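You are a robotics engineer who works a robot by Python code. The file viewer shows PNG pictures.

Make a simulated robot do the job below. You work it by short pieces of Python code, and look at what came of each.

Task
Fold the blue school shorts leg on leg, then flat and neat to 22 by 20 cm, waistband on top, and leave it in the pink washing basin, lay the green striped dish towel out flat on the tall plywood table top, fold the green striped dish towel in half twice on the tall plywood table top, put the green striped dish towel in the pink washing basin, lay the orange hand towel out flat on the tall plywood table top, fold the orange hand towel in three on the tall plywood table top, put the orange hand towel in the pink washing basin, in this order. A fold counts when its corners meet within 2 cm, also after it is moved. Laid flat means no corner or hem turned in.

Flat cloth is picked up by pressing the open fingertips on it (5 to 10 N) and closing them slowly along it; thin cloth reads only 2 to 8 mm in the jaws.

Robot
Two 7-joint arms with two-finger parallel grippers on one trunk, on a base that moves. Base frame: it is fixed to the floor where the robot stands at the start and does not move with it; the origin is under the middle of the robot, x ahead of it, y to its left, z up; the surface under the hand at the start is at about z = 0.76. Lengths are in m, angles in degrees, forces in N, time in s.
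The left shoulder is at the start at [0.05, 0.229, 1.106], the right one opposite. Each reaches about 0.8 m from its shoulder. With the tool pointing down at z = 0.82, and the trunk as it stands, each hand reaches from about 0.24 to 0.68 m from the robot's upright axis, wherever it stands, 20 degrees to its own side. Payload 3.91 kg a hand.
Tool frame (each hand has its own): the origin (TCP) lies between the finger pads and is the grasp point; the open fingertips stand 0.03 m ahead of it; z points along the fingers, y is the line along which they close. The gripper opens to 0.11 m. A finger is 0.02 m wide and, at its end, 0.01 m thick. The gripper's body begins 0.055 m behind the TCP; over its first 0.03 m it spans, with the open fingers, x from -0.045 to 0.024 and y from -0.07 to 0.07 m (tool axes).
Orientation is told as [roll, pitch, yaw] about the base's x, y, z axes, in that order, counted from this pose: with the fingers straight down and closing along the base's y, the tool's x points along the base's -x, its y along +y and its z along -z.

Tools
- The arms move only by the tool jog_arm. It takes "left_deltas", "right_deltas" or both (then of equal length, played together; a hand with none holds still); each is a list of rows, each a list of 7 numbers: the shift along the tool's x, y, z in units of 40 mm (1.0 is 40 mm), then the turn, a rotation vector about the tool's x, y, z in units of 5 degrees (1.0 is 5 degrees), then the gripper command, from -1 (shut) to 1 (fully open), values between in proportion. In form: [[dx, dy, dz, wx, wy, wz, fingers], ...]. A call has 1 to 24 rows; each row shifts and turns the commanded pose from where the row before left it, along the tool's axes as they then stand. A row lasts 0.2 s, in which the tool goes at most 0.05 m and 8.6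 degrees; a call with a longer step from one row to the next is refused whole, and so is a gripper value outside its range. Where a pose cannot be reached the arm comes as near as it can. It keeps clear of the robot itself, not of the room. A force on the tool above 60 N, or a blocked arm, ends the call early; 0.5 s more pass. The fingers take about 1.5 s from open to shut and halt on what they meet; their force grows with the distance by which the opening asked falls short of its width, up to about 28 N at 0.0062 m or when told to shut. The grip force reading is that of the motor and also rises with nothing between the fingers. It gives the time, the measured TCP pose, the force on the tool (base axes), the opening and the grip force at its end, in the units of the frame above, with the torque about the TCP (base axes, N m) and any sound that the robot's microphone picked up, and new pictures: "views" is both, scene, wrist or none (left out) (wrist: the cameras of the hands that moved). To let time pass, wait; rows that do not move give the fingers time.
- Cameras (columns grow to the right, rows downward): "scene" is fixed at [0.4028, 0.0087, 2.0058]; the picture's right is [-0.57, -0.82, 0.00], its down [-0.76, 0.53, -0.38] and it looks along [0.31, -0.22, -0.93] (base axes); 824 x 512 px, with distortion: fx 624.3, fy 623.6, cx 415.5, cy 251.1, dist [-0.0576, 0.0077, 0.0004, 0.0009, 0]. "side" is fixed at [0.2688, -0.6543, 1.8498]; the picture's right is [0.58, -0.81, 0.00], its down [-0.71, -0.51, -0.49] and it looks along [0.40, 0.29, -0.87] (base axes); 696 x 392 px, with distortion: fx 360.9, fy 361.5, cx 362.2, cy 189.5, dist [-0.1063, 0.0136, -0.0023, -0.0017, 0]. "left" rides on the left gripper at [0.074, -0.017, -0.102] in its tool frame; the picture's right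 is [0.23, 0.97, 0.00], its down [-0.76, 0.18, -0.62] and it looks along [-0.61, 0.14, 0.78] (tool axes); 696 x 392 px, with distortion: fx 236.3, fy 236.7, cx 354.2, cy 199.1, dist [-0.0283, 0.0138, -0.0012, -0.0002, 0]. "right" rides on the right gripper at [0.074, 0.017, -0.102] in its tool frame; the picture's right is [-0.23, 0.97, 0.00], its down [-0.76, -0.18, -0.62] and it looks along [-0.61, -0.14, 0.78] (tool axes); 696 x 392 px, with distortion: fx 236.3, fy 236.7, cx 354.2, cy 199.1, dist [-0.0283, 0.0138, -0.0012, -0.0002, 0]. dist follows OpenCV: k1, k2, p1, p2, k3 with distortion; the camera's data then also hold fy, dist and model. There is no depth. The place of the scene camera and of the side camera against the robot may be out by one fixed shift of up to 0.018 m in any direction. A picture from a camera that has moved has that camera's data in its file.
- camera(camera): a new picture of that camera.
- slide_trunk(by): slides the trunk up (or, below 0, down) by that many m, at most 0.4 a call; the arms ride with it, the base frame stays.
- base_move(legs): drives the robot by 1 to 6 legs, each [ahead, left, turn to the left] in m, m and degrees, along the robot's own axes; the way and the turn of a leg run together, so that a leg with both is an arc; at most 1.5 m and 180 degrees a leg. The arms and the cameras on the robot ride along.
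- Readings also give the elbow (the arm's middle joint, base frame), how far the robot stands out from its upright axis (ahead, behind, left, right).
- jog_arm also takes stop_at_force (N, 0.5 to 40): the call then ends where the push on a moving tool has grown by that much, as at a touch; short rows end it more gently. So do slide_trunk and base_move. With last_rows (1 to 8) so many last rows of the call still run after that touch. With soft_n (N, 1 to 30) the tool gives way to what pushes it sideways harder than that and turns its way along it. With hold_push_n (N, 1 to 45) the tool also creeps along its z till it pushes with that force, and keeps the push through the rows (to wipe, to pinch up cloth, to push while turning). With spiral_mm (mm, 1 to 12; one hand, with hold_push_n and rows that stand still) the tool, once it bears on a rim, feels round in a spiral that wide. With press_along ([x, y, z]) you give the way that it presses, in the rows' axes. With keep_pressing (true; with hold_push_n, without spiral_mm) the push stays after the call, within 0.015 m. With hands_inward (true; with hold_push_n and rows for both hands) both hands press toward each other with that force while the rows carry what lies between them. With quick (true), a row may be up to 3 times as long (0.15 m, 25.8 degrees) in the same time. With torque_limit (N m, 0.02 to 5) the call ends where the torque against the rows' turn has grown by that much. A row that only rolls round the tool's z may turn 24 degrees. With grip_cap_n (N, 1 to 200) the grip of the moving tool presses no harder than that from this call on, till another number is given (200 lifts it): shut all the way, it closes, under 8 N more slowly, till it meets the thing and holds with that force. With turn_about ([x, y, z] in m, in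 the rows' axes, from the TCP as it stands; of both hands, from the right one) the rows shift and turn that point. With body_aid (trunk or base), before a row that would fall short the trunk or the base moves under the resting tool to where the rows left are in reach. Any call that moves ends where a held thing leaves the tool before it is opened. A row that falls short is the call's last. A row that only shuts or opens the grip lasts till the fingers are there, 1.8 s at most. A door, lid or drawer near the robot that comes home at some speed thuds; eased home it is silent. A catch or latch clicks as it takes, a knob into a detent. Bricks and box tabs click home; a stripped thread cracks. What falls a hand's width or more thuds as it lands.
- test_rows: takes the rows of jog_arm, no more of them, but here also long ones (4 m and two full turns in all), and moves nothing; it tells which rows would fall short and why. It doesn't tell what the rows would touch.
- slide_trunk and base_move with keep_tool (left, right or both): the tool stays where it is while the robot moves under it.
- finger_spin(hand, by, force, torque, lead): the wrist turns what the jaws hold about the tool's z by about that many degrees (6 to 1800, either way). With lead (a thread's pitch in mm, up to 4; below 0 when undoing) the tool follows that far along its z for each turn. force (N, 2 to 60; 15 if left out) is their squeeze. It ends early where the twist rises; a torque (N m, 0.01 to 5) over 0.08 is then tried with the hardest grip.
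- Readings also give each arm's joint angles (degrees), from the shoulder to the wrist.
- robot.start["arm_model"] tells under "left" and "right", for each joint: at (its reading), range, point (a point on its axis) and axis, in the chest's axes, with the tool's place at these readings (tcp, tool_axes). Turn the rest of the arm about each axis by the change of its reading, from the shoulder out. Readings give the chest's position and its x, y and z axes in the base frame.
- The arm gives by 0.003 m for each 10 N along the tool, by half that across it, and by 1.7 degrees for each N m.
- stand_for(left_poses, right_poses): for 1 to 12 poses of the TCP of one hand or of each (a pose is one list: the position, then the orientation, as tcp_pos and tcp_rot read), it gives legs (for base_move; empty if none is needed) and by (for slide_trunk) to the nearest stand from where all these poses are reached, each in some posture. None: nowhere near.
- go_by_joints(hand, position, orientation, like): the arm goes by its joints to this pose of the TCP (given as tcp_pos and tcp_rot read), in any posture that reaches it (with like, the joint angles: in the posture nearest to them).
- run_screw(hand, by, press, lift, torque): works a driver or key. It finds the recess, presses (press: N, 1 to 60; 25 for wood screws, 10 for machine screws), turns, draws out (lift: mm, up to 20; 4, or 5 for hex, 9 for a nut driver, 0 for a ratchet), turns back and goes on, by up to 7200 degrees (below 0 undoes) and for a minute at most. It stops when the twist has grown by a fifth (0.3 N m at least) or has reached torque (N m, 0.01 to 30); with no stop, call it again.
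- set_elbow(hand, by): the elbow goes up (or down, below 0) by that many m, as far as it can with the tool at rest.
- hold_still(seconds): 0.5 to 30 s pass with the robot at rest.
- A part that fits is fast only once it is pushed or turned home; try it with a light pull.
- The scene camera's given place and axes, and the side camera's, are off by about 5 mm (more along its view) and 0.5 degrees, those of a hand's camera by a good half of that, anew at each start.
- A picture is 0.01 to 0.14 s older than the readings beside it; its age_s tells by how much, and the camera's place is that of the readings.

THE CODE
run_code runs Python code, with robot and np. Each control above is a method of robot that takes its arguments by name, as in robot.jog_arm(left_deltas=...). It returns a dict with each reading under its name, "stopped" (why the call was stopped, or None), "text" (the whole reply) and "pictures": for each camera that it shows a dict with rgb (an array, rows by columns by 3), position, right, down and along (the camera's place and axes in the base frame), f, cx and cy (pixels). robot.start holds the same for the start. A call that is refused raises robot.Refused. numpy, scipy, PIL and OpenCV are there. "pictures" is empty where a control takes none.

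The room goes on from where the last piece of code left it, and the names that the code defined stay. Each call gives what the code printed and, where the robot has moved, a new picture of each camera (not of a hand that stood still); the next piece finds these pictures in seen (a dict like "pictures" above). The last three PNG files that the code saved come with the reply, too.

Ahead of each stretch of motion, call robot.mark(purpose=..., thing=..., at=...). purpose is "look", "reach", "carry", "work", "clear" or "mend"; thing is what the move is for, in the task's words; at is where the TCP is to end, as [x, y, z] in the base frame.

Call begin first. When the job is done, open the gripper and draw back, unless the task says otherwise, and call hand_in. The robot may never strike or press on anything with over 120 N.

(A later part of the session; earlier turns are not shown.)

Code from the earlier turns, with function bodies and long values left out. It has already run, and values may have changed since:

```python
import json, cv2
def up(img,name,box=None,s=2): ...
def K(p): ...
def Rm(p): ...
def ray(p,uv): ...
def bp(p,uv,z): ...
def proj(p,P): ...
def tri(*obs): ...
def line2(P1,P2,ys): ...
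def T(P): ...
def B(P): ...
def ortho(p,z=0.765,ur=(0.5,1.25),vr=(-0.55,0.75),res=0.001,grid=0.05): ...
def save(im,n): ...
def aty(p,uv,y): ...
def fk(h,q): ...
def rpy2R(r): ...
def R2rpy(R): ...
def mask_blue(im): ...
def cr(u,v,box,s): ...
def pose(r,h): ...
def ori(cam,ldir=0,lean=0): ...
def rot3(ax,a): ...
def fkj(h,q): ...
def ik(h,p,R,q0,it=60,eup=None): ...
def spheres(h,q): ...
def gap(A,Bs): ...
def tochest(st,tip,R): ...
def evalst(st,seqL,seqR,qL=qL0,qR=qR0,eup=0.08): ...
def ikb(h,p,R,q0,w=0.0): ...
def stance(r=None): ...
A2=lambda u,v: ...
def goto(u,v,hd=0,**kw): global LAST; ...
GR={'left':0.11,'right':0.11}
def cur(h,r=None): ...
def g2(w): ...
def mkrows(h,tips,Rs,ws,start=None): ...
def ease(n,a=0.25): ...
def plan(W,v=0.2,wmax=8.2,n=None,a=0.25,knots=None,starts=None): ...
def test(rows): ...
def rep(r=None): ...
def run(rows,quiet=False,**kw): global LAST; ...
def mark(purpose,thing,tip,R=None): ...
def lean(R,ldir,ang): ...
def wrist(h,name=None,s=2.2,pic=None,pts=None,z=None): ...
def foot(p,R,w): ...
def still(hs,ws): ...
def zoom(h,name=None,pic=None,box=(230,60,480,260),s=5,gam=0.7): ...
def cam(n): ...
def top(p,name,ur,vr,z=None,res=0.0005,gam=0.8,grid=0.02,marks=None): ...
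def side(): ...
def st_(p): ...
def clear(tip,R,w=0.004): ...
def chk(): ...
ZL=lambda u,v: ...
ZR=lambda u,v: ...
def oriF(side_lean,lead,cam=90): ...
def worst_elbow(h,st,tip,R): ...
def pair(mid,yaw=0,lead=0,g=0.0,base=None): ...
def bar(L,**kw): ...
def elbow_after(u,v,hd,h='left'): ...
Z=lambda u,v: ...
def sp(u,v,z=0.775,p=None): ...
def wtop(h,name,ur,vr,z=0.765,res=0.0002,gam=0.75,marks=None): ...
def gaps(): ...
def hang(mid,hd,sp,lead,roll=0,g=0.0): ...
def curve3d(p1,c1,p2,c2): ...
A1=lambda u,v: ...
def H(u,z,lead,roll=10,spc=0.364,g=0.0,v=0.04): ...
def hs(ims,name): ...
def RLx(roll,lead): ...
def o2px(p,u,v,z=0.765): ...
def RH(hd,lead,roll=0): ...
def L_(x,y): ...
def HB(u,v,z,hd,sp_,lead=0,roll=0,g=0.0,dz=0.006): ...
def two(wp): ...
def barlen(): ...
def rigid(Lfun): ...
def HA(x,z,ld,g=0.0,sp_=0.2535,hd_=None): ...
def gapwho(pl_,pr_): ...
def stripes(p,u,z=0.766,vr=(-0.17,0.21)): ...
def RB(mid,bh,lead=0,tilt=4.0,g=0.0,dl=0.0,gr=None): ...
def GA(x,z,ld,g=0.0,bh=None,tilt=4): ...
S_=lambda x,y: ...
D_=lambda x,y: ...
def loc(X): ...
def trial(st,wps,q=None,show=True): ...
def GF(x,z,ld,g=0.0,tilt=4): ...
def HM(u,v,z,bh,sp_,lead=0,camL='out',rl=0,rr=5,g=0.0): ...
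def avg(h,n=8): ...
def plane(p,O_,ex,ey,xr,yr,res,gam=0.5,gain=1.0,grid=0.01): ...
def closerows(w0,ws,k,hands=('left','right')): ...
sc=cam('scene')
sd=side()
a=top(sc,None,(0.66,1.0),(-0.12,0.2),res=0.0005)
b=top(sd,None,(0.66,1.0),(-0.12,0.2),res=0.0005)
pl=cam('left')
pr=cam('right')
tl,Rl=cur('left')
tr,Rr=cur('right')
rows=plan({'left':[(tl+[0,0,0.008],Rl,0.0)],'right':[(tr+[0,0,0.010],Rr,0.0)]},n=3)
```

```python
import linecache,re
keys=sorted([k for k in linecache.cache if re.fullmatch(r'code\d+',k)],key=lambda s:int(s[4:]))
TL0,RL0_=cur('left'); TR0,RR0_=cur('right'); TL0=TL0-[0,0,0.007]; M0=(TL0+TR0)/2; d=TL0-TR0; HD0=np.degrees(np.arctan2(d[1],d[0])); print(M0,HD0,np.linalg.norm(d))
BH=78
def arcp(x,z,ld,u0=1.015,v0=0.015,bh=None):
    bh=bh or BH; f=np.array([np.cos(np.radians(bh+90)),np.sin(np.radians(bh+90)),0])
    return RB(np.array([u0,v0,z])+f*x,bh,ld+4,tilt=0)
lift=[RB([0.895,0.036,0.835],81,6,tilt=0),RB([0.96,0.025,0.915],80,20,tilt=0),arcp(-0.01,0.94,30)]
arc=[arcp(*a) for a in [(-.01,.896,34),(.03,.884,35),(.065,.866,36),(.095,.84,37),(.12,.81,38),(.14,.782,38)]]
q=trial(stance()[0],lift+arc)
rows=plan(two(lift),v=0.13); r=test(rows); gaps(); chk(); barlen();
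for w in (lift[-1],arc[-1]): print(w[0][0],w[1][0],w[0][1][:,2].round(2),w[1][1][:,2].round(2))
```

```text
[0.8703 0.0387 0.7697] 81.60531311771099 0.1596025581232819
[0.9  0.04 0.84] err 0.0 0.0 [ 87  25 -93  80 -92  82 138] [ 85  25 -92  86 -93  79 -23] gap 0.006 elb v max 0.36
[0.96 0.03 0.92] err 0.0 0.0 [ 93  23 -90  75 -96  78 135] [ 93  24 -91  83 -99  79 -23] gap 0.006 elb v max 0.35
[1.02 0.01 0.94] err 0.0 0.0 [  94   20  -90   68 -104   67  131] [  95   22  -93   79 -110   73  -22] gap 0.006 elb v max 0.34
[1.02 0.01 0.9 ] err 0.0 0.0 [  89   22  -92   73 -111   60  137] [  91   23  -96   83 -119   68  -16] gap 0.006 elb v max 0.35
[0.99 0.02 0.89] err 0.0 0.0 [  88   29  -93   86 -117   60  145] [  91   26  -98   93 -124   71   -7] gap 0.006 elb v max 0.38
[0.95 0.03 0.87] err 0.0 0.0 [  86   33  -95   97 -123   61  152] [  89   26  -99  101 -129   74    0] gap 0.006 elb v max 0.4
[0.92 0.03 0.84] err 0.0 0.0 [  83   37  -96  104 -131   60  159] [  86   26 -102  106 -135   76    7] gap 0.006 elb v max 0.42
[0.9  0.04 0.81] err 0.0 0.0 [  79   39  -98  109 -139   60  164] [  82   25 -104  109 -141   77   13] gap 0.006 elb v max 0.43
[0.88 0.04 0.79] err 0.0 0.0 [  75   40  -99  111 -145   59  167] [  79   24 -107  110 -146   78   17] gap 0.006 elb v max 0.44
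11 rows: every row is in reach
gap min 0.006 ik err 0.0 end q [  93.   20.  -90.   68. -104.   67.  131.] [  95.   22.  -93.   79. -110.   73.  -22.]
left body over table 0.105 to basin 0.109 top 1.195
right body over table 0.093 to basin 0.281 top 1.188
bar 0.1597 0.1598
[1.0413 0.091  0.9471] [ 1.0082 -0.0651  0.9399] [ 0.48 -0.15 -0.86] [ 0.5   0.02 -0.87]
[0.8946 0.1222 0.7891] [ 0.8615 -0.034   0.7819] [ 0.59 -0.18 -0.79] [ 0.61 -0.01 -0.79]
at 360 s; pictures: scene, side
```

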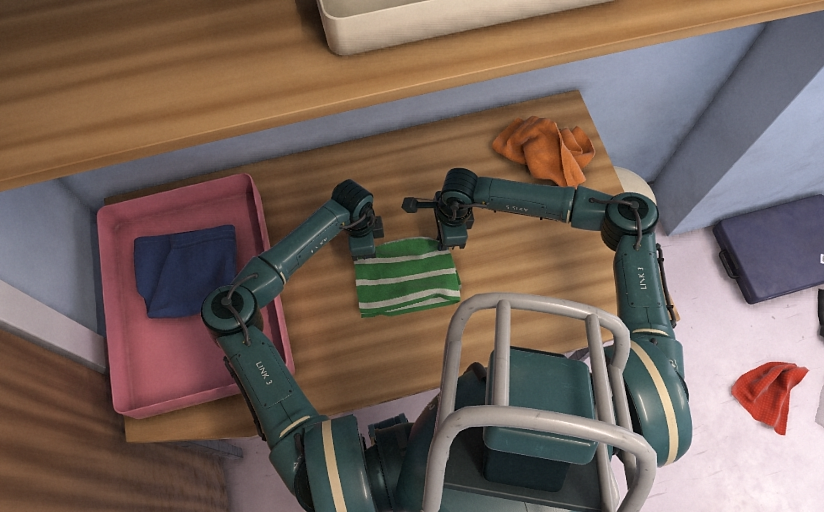

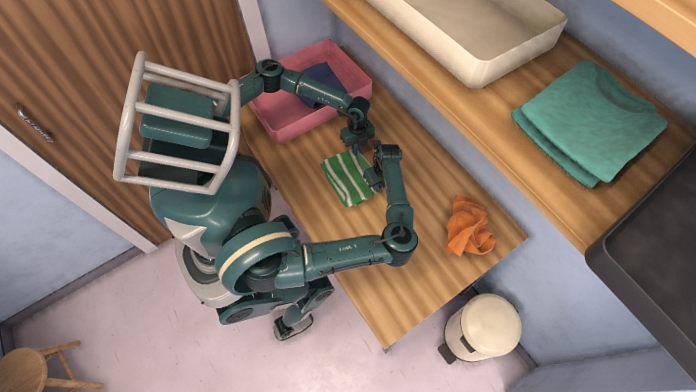

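```python
mark('mend','green striped dish towel',lift[-1][0][0],lift[-1][0][1])
r=run(rows)
pl=cam('left'); pr=cam('right'); sd=side(); sc=cam('scene')
up(np.vstack([pl['rgb'],pr['rgb']]),'b.png',None,1.6)
c=proj(sd,B([1.0,0.01,0.87]))[0].astype(int); a=sd['rgb'][c[1]-60:c[1]+60,c[0]-70:c[0]+70]
c=proj(sc,B([1.0,0.01,0.87]))[0].astype(int); b=sc['rgb'][c[1]-70:c[1]+70,c[0]-90:c[0]+90]
hs([cv2.resize(a,None,fx=5,fy=5,interpolation=cv2.INTER_CUBIC),cv2.resize(b,None,fx=4.3,fy=4.3,interpolation=cv2.INTER_CUBIC)],'a.png')
```

```text
left tip [1.0417 0.0916 0.9466] z [ 0.48 -0.16 -0.86] x [ 0.2   0.98 -0.07] w 0.0037 gf 27.7 F [-0.5  2.   0.7] q [93, 20, -88, 68, -104, 67, 130] elb [0.72 0.34 1.12]
right tip [ 1.0077 -0.0653  0.9403] z [ 0.5   0.02 -0.87] x [0.11 0.99 0.09] w 0.0071 gf 4.8 F [-0.4 -0.7  1.8] q [95, 23, -92, 80, -111, 73, -22] elb [ 0.72 -0.31  1.13]
stance [ 0.3738  0.0201 -0.0136  1.105 ] t 363.0 stopped None
["left joints allow a turn about the tool's z of: [300.0, -40.0]", "right joints allow a turn about the tool's z of: [220.0, -150.0]"]
at 365 s; pictures: scene, right, left, side, b.png, a.png
```

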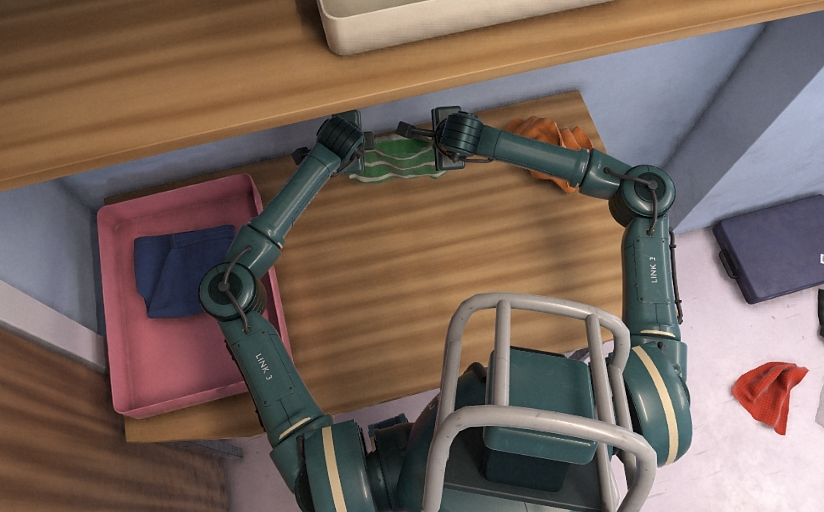

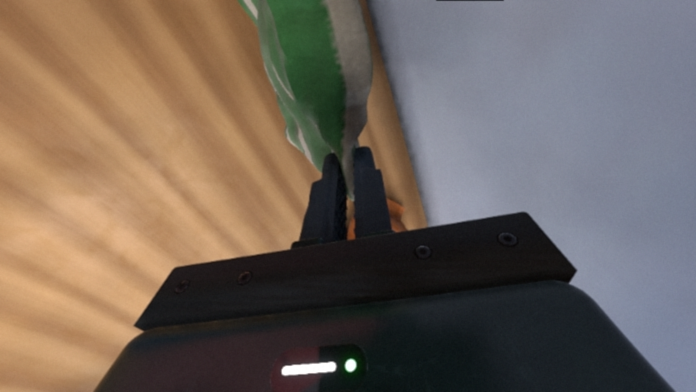

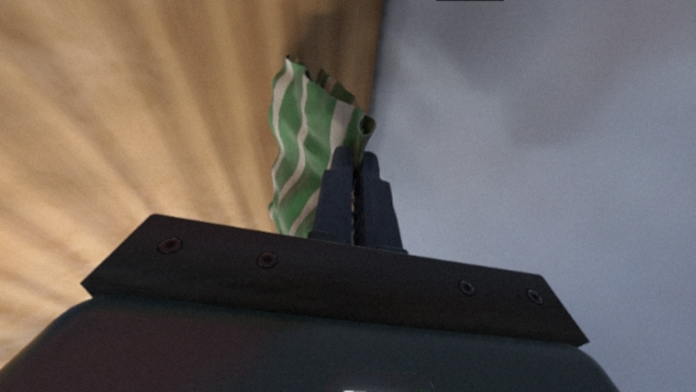

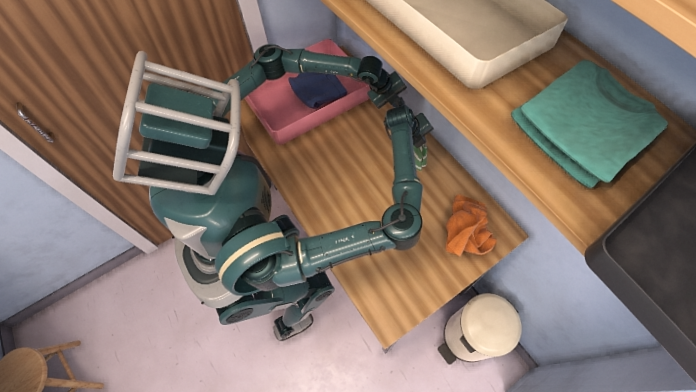

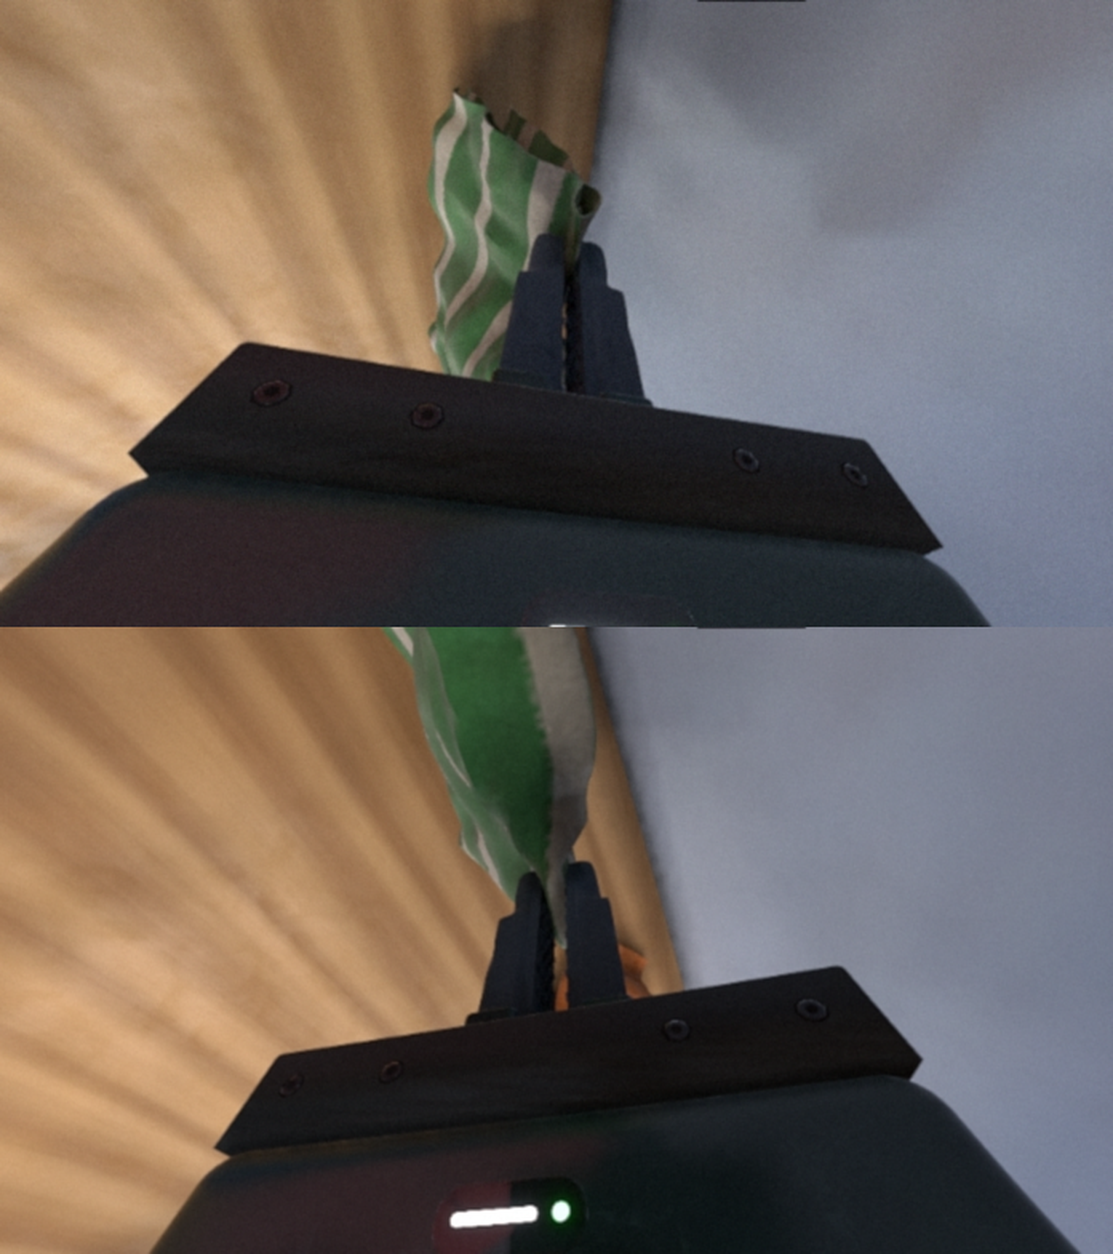

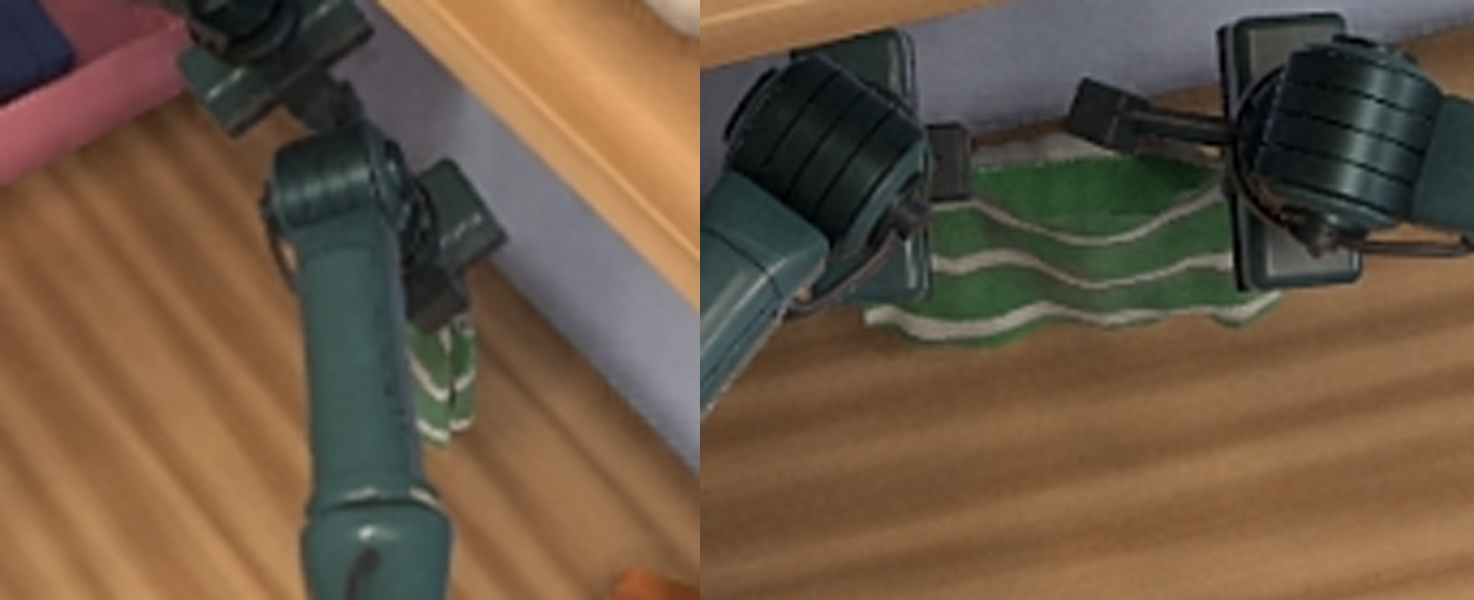

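```python
cs=proj(sc,B([1.0,0.01,0.87]))[0].astype(int)-[90,70]; cd=proj(sd,B([1.0,0.01,0.87]))[0].astype(int)-[70,60]
X,e=tri((pl,(287,57)),(sc,cs+[38.8,73.0])); print('L1 left corner',T(X),e)
X,e=tri((sd,cd+[88.5,88.5]),(sc,cs+[134.5,69])); print('L crease end',T(X),e)
X,e=tri((pr,(287,138)),(sc,cs+[134.5,69])); print('L crease end (right cam)',T(X),e)
pa=avg('left',6)
im=(255*np.clip(pa['rgb']/255.,0,1)**0.5).astype(np.uint8); up(im,'a.png',(250,35,400,175),8)
pb=avg('side',6); im=(255*np.clip(pb['rgb']/255.,0,1)**0.8).astype(np.uint8); up(im,'b.png',(395,120,445,180),14)
```

```text
L1 left corner [1.0397 0.1156 0.8354] [0.0035, 0.0035]
L crease end [ 1.0083 -0.0902  0.8184] [0.0003, 0.0003]
L crease end (right cam) [ 0.993  -0.0721  0.8402] [0.0137, 0.0137]
frame diff 2.06
frame diff 0.81
at 365 s; pictures: a.png, b.png
```

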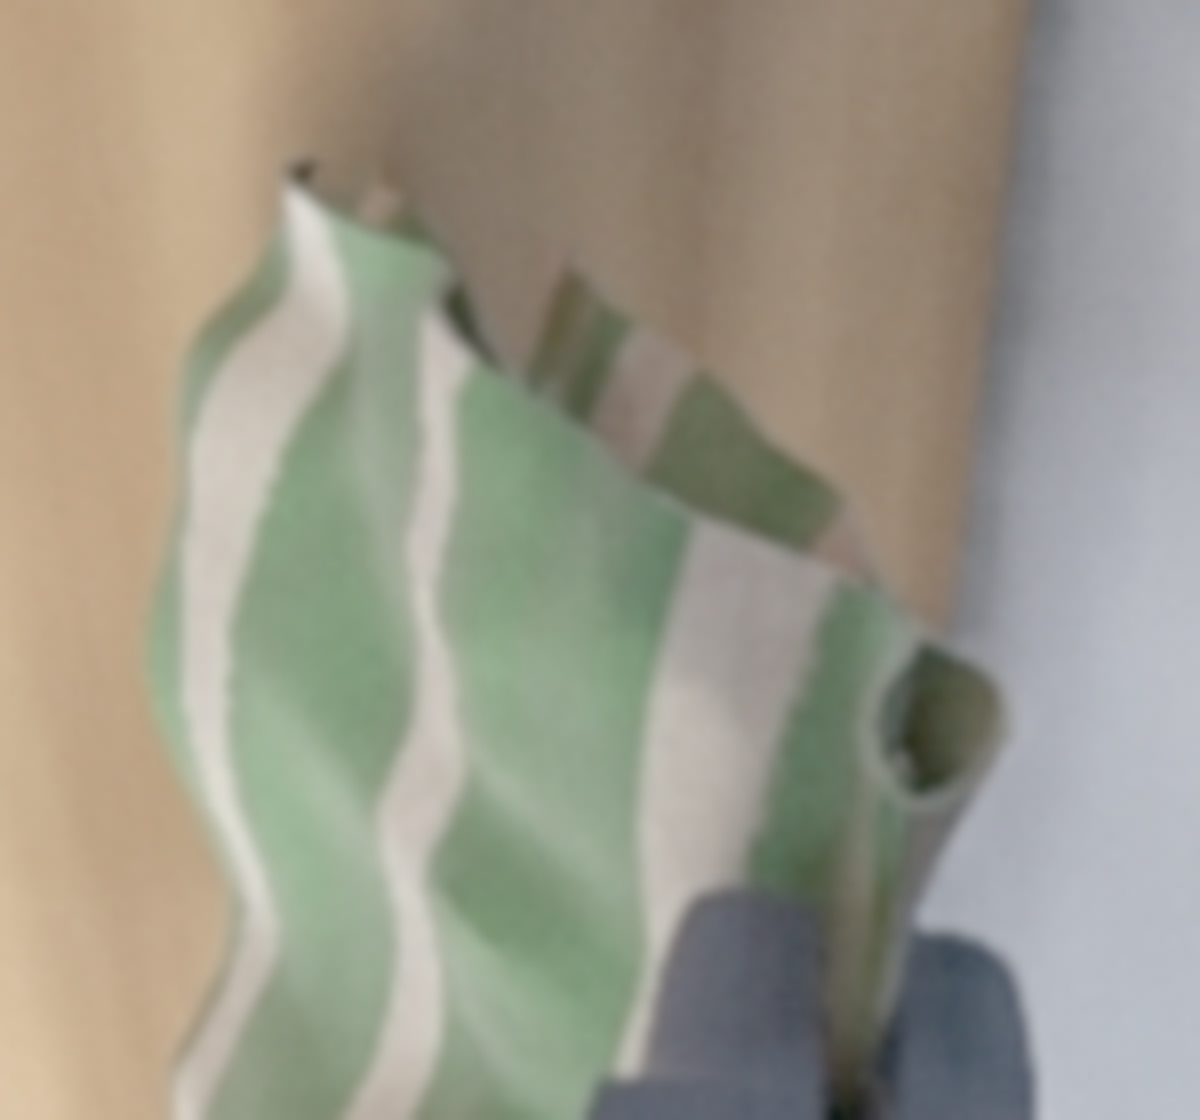

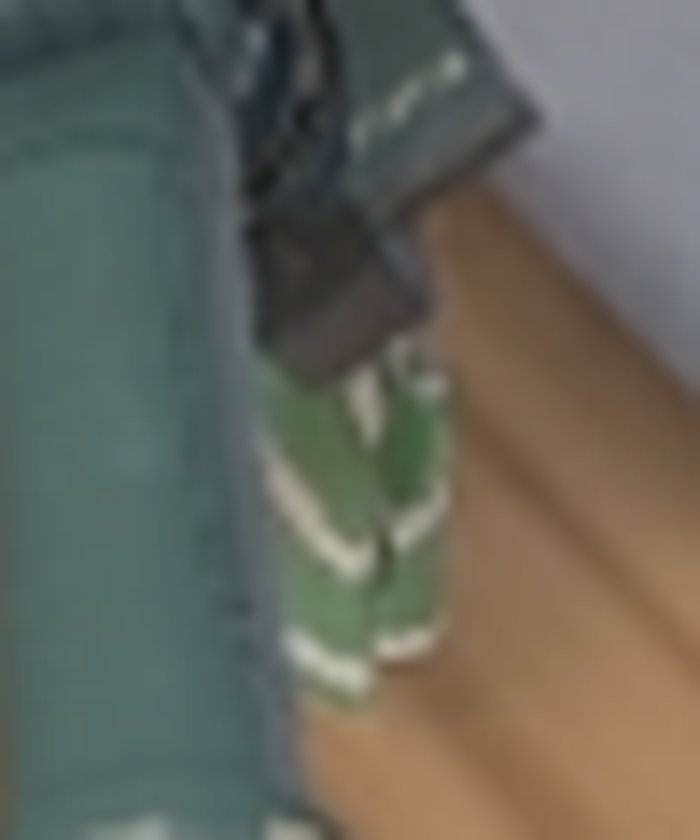

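```python
def arcp(x,z,ld,tilt=0,u0=1.015,v0=0.015,bh=None,g=0.0):
    bh=bh or BH; f=np.array([np.cos(np.radians(bh+90)),np.sin(np.radians(bh+90)),0])
    return RB(np.array([u0,v0,z])+f*x,bh,ld+4,tilt=tilt,g=g)
arc=[arcp(*a) for a in [(-0.038,0.905,32,2),(-.022,.885,33,3),(.02,.875,34,3),(.06,.861,35,2.5),(.095,.84,36,1.5),(.122,.81,37,0.5),(.14,.779,38,0)]]
rows=plan(two(arc),v=0.085); r=test(rows); gaps(); chk(); barlen()
if 'every row' in r['text']:
    mark('mend','green striped dish towel',arc[-1][0][0],arc[-1][0][1])
    r=run(rows)
    pl=cam('left'); pr=cam('right'); sd=side(); sc=cam('scene')
    a=top(sc,None,(0.82,1.08),(-0.13,0.18),res=0.00045); b=top(sd,None,(0.82,1.08),(-0.13,0.18),res=0.00045)
    hs([a,b],'a.png')
    pa=avg('left',4); im=(255*np.clip(pa['rgb']/255.,0,1)**0.55).astype(np.uint8); up(im,'b.png',(300,40,560,230),5)
```

```text
19 rows: every row is in reach
gap min 0.006 ik err 0.0 end q [  73.   40.  -97.  110. -146.   60.  166.] [  79.   24. -107.  110. -147.   78.   17.]
left body over table 0.048 to basin 0.076 top 1.19
right body over table 0.04 to basin 0.251 top 1.184
bar 0.1595 0.1605
left tip [0.8952 0.1214 0.7866] z [ 0.59 -0.18 -0.79] x [ 0.21  0.98 -0.07] w 0.0037 gf 28.0 F [-0.3  2.3  1.1] q [68, 41, -92, 110, -146, 62, 162] elb [0.65 0.44 1.01]
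right tip [ 0.862  -0.0341  0.7782] z [ 0.61 -0.01 -0.79] x [0.11 0.99 0.07] w 0.0071 gf 4.3 F [-0.6 -0.7  2.7] q [80, 24, -108, 110, -146, 77, 18] elb [ 0.71 -0.32  1.05]
stance [ 0.3737  0.02   -0.0136  1.1049] t 368.9 stopped None
["left joints allow a turn about the tool's z of: [360.0, -50.0]", "right joints allow a turn about the tool's z of: [180.0, -220.0]"]
frame diff 5.55
at 369 s; pictures: scene, right, left, side, a.png, b.png
```

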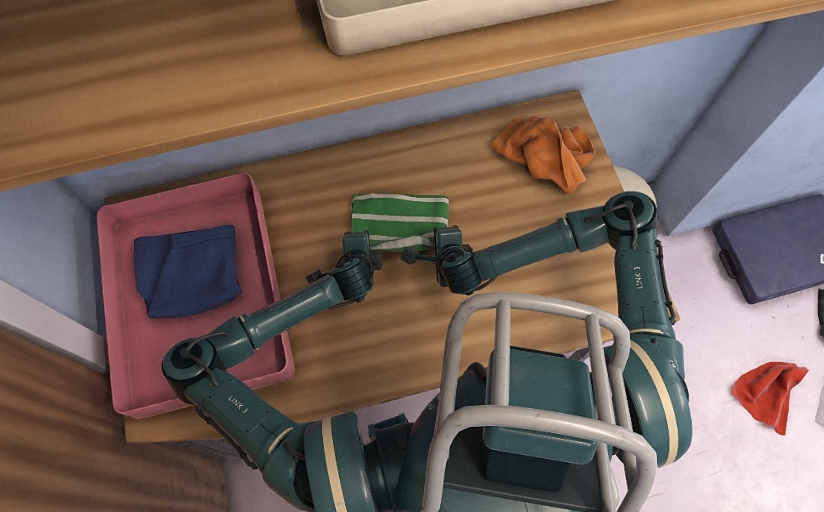

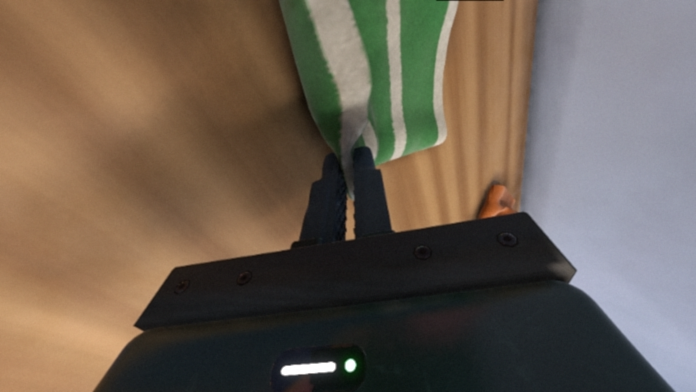

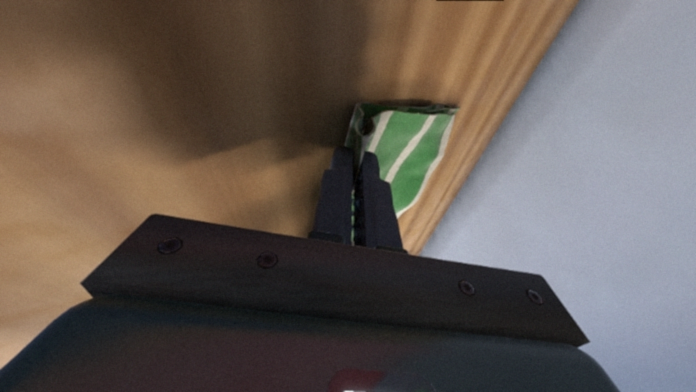

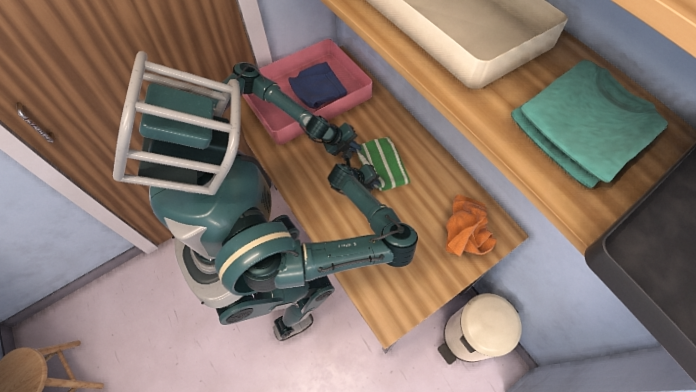

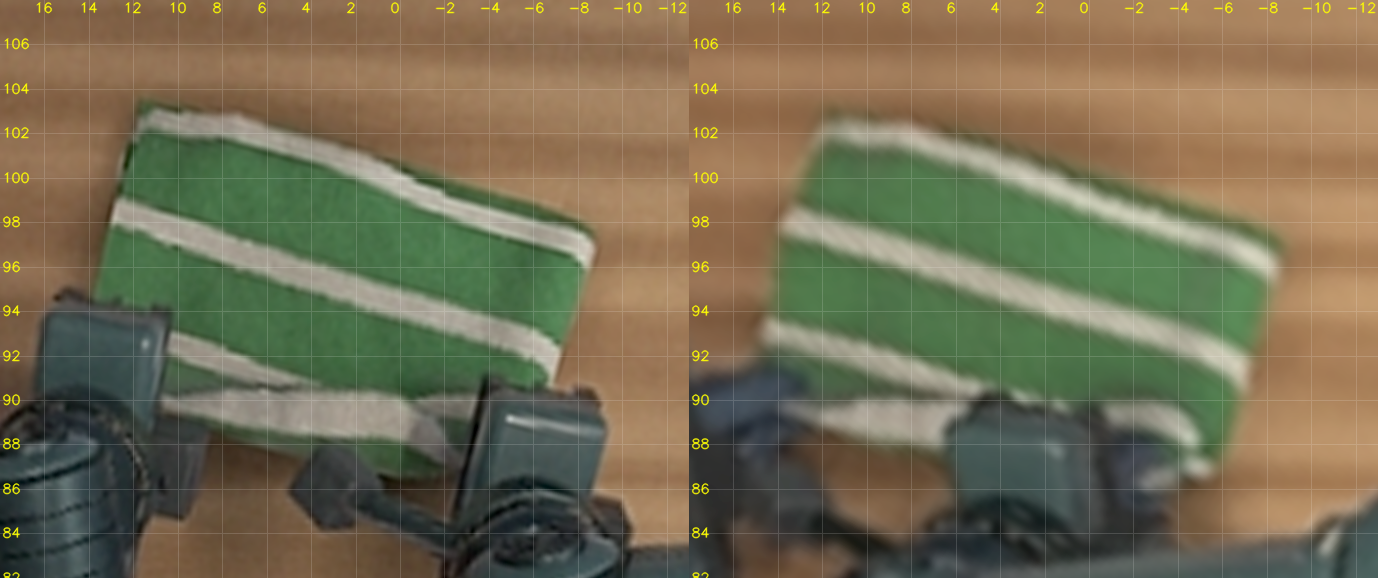

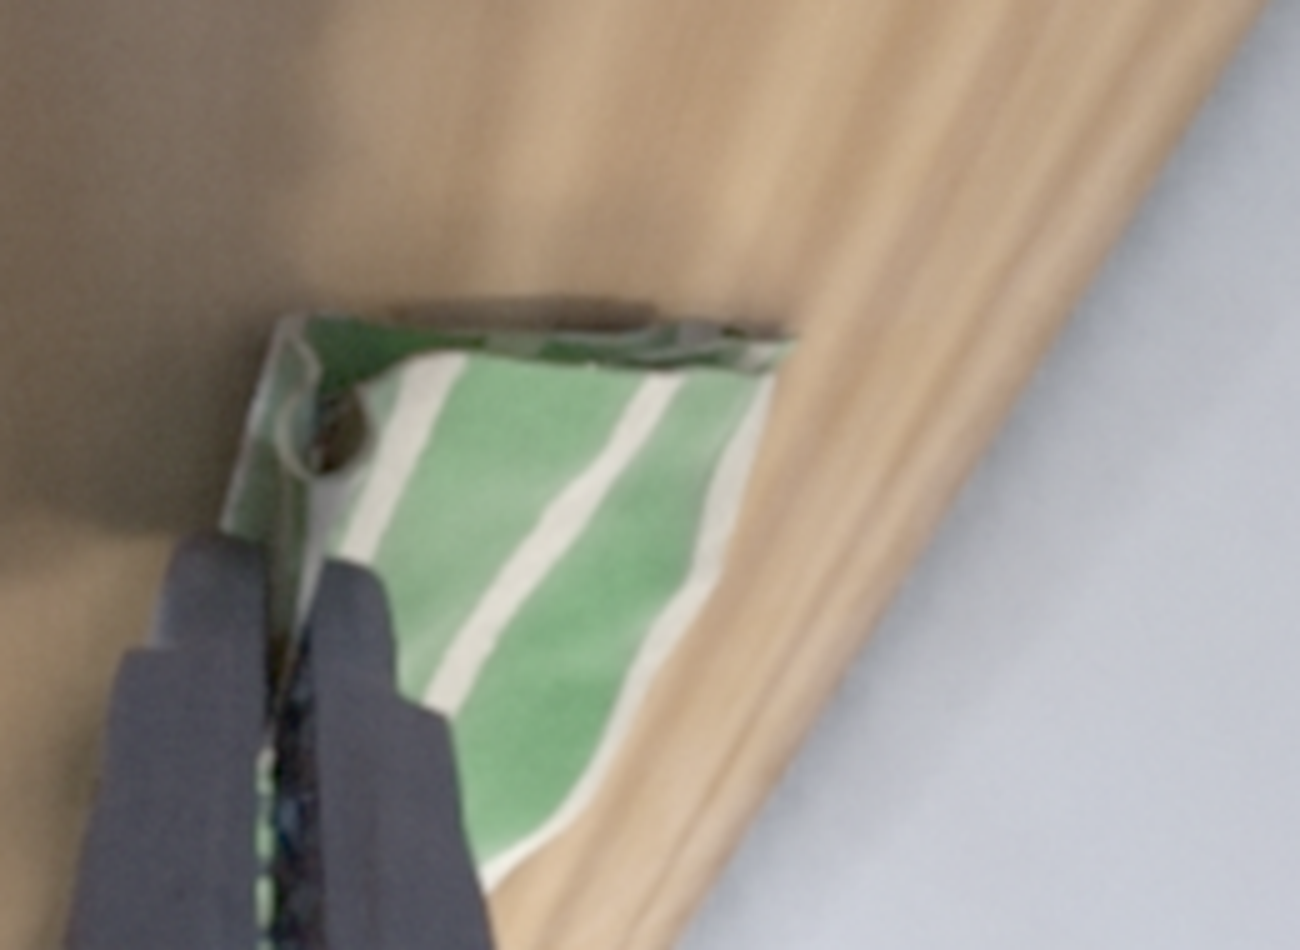

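```python
pa=avg('left',8)
print(T(pa['position']))
ex=np.array([np.cos(np.radians(-13)),np.sin(np.radians(-13)),0])
im=plane(pa,[0.90,0.149,0.76],ex,[0,0,1],(-0.02,0.16),(-0.015,0.045),0.00013,gam=0.55)
im2=top(pa,None,(0.88,1.06),(0.06,0.17),z=0.765,res=0.00013,grid=0.01,gam=0.55); im2=np.rot90(im2,-1)
w=min(im.shape[1],im2.shape[1]); save(np.vstack([im[:,:w],im2[:,:w]]),'a.png')
pb=avg('right',4); im=(255*np.clip(pb['rgb']/255.,0,1)**0.6).astype(np.uint8); up(im,'b.png',(270,0,490,210),5)
```

```text
frame diff 6.36
[0.8193 0.2194 0.8757]
frame diff 6.66
at 369 s; pictures: a.png, b.png
```

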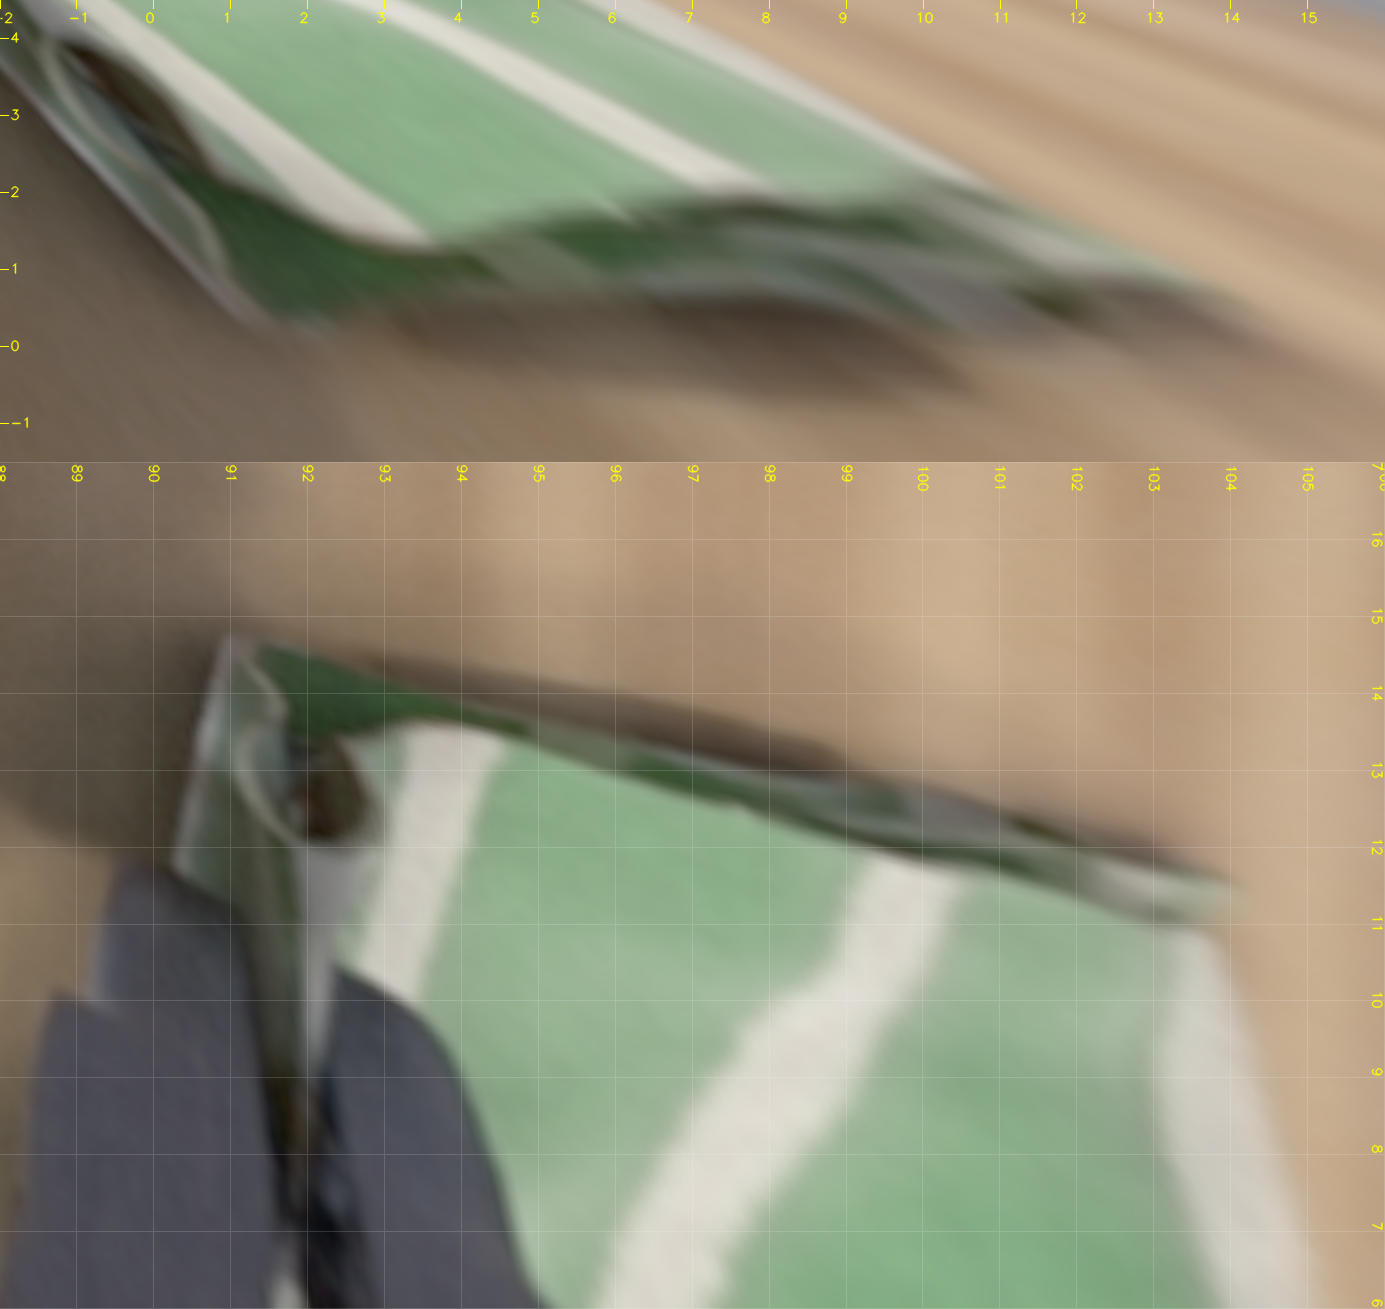

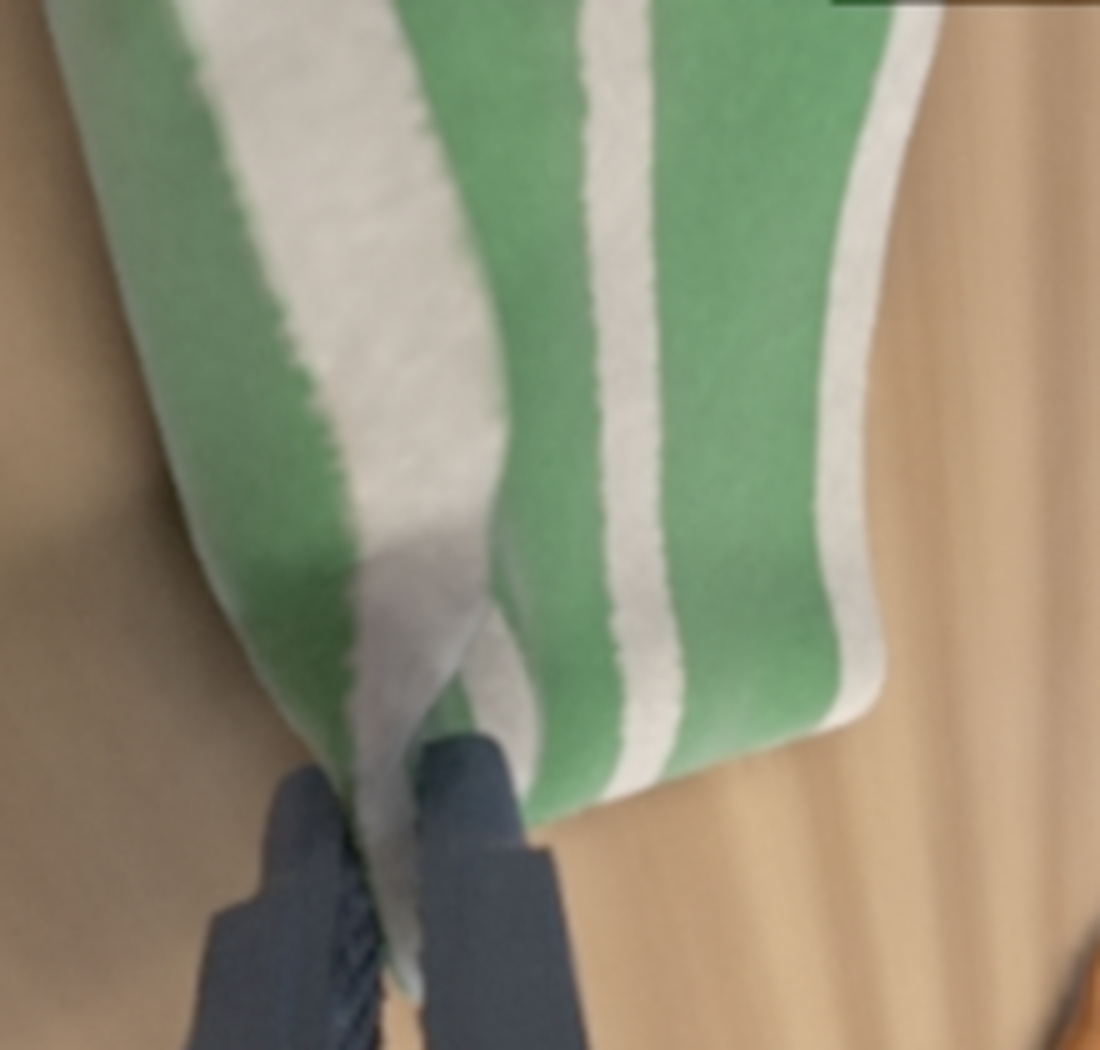

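```python
rel=[arcp(.141,.783,37,g=0.010),arcp(.162,.782,30,g=0.024),arcp(.195,.777,17,g=0.040),arcp(.212,.784,9,g=0.046),arcp(.205,.85,2,g=0.046)]
rows=plan(two(rel),v=0.06,knots=[0,0.14,0.36,0.6,0.74,1.0],n=16,a=0.12); r=test(rows); gaps(); chk()
print(rel[-1][0][0],rel[-1][1][0])
```

```text
16 rows: every row is in reach
gap min 0.006 ik err 0.0 end q [ 82.  36. -84. 102. -96.  88. 146.] [ 85.  28. -91. 106. -96.  81.  -2.]
left body over table 0.05 to basin 0.076 top 1.119
right body over table 0.042 to basin 0.25 top 1.113
[0.8311 0.1357 0.8571] [ 0.7979 -0.0204  0.8499]
at 369 s; pictures: scene, side
```

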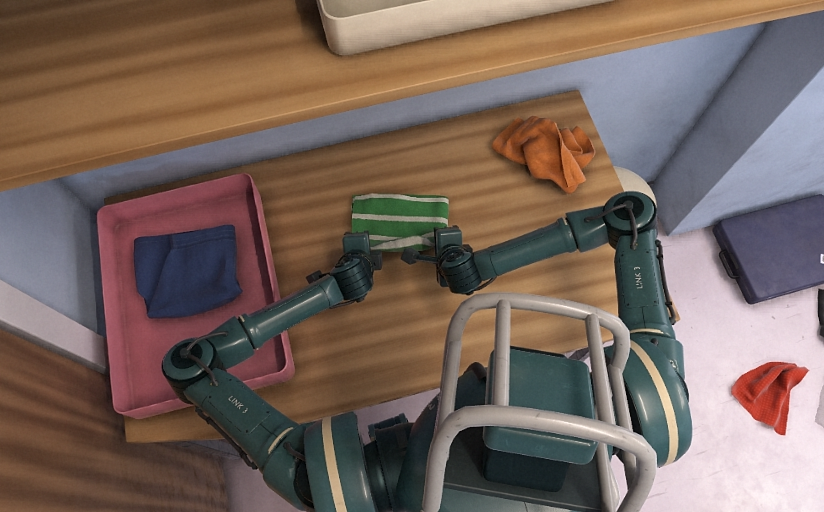

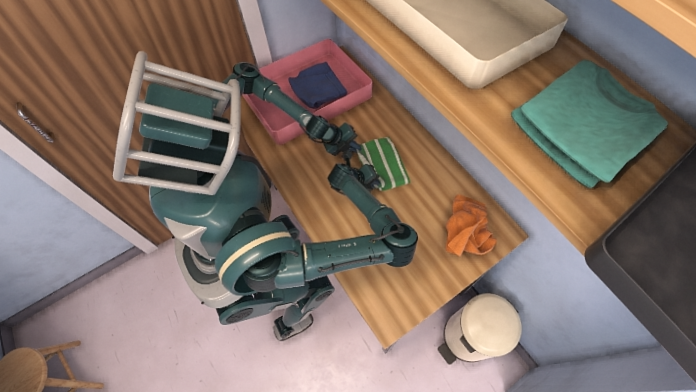

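```python
rel[0]=arcp(.141,.783,37,g=0.015)
rows=plan(two(rel),v=0.06,knots=[0,0.16,0.38,0.61,0.75,1.0],n=17,a=0.1)
for h in rows:
    for k in range(2): rows[h][k][6]=g2(0.015)
mark('clear','green striped dish towel',rel[-1][0][0],rel[-1][0][1])
r=run(rows)
pl=avg('left',4); sd=side(); sc=avg('scene',4); SG4=sc
a=top(sc,None,(0.80,1.06),(-0.13,0.18),res=0.00045); b=top(sd,None,(0.80,1.06),(-0.13,0.18),res=0.00045)
hs([a,b],'a.png')
im=(255*np.clip(pl['rgb']/255.,0,1)**0.55).astype(np.uint8); up(im,'b.png',(340,60,600,250),5)
```

```text
left tip [0.8301 0.1352 0.857 ] z [ 0.03 -0.06 -1.  ] x [ 0.17  0.98 -0.05] w 0.0445 gf 0.1 F [-0.2  1.   0.2] q [83, 36, -86, 102, -96, 87, 146] elb [0.68 0.41 1.07]
right tip [ 0.7973 -0.0206  0.851 ] z [ 0.05  0.12 -0.99] x [0.16 0.98 0.12] w 0.0445 gf 0.1 F [0.5 0.1 0.1] q [86, 28, -92, 106, -96, 80, -2] elb [ 0.71 -0.34  1.09]
stance [ 0.3738  0.02   -0.0136  1.1051] t 372.8 stopped None
["left joints allow a turn about the tool's z of: [310.0, -20.0]", "right joints allow a turn about the tool's z of: [170.0, -170.0]"]
frame diff 5.79
frame diff 1.63
code19:5: RuntimeWarning: invalid value encountered in power
  im=ortho(p,ZT+0.004 if z is None else z,ur,vr,res,0); im=(255*(im/255.)**gam).astype(np.uint8); ov=im.copy()
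code19:5: RuntimeWarning: invalid value encountered in cast
  im=ortho(p,ZT+0.004 if z is None else z,ur,vr,res,0); im=(255*(im/255.)**gam).astype(np.uint8); ov=im.copy()
at 373 s; pictures: scene, right, left, side, a.png, b.png
```

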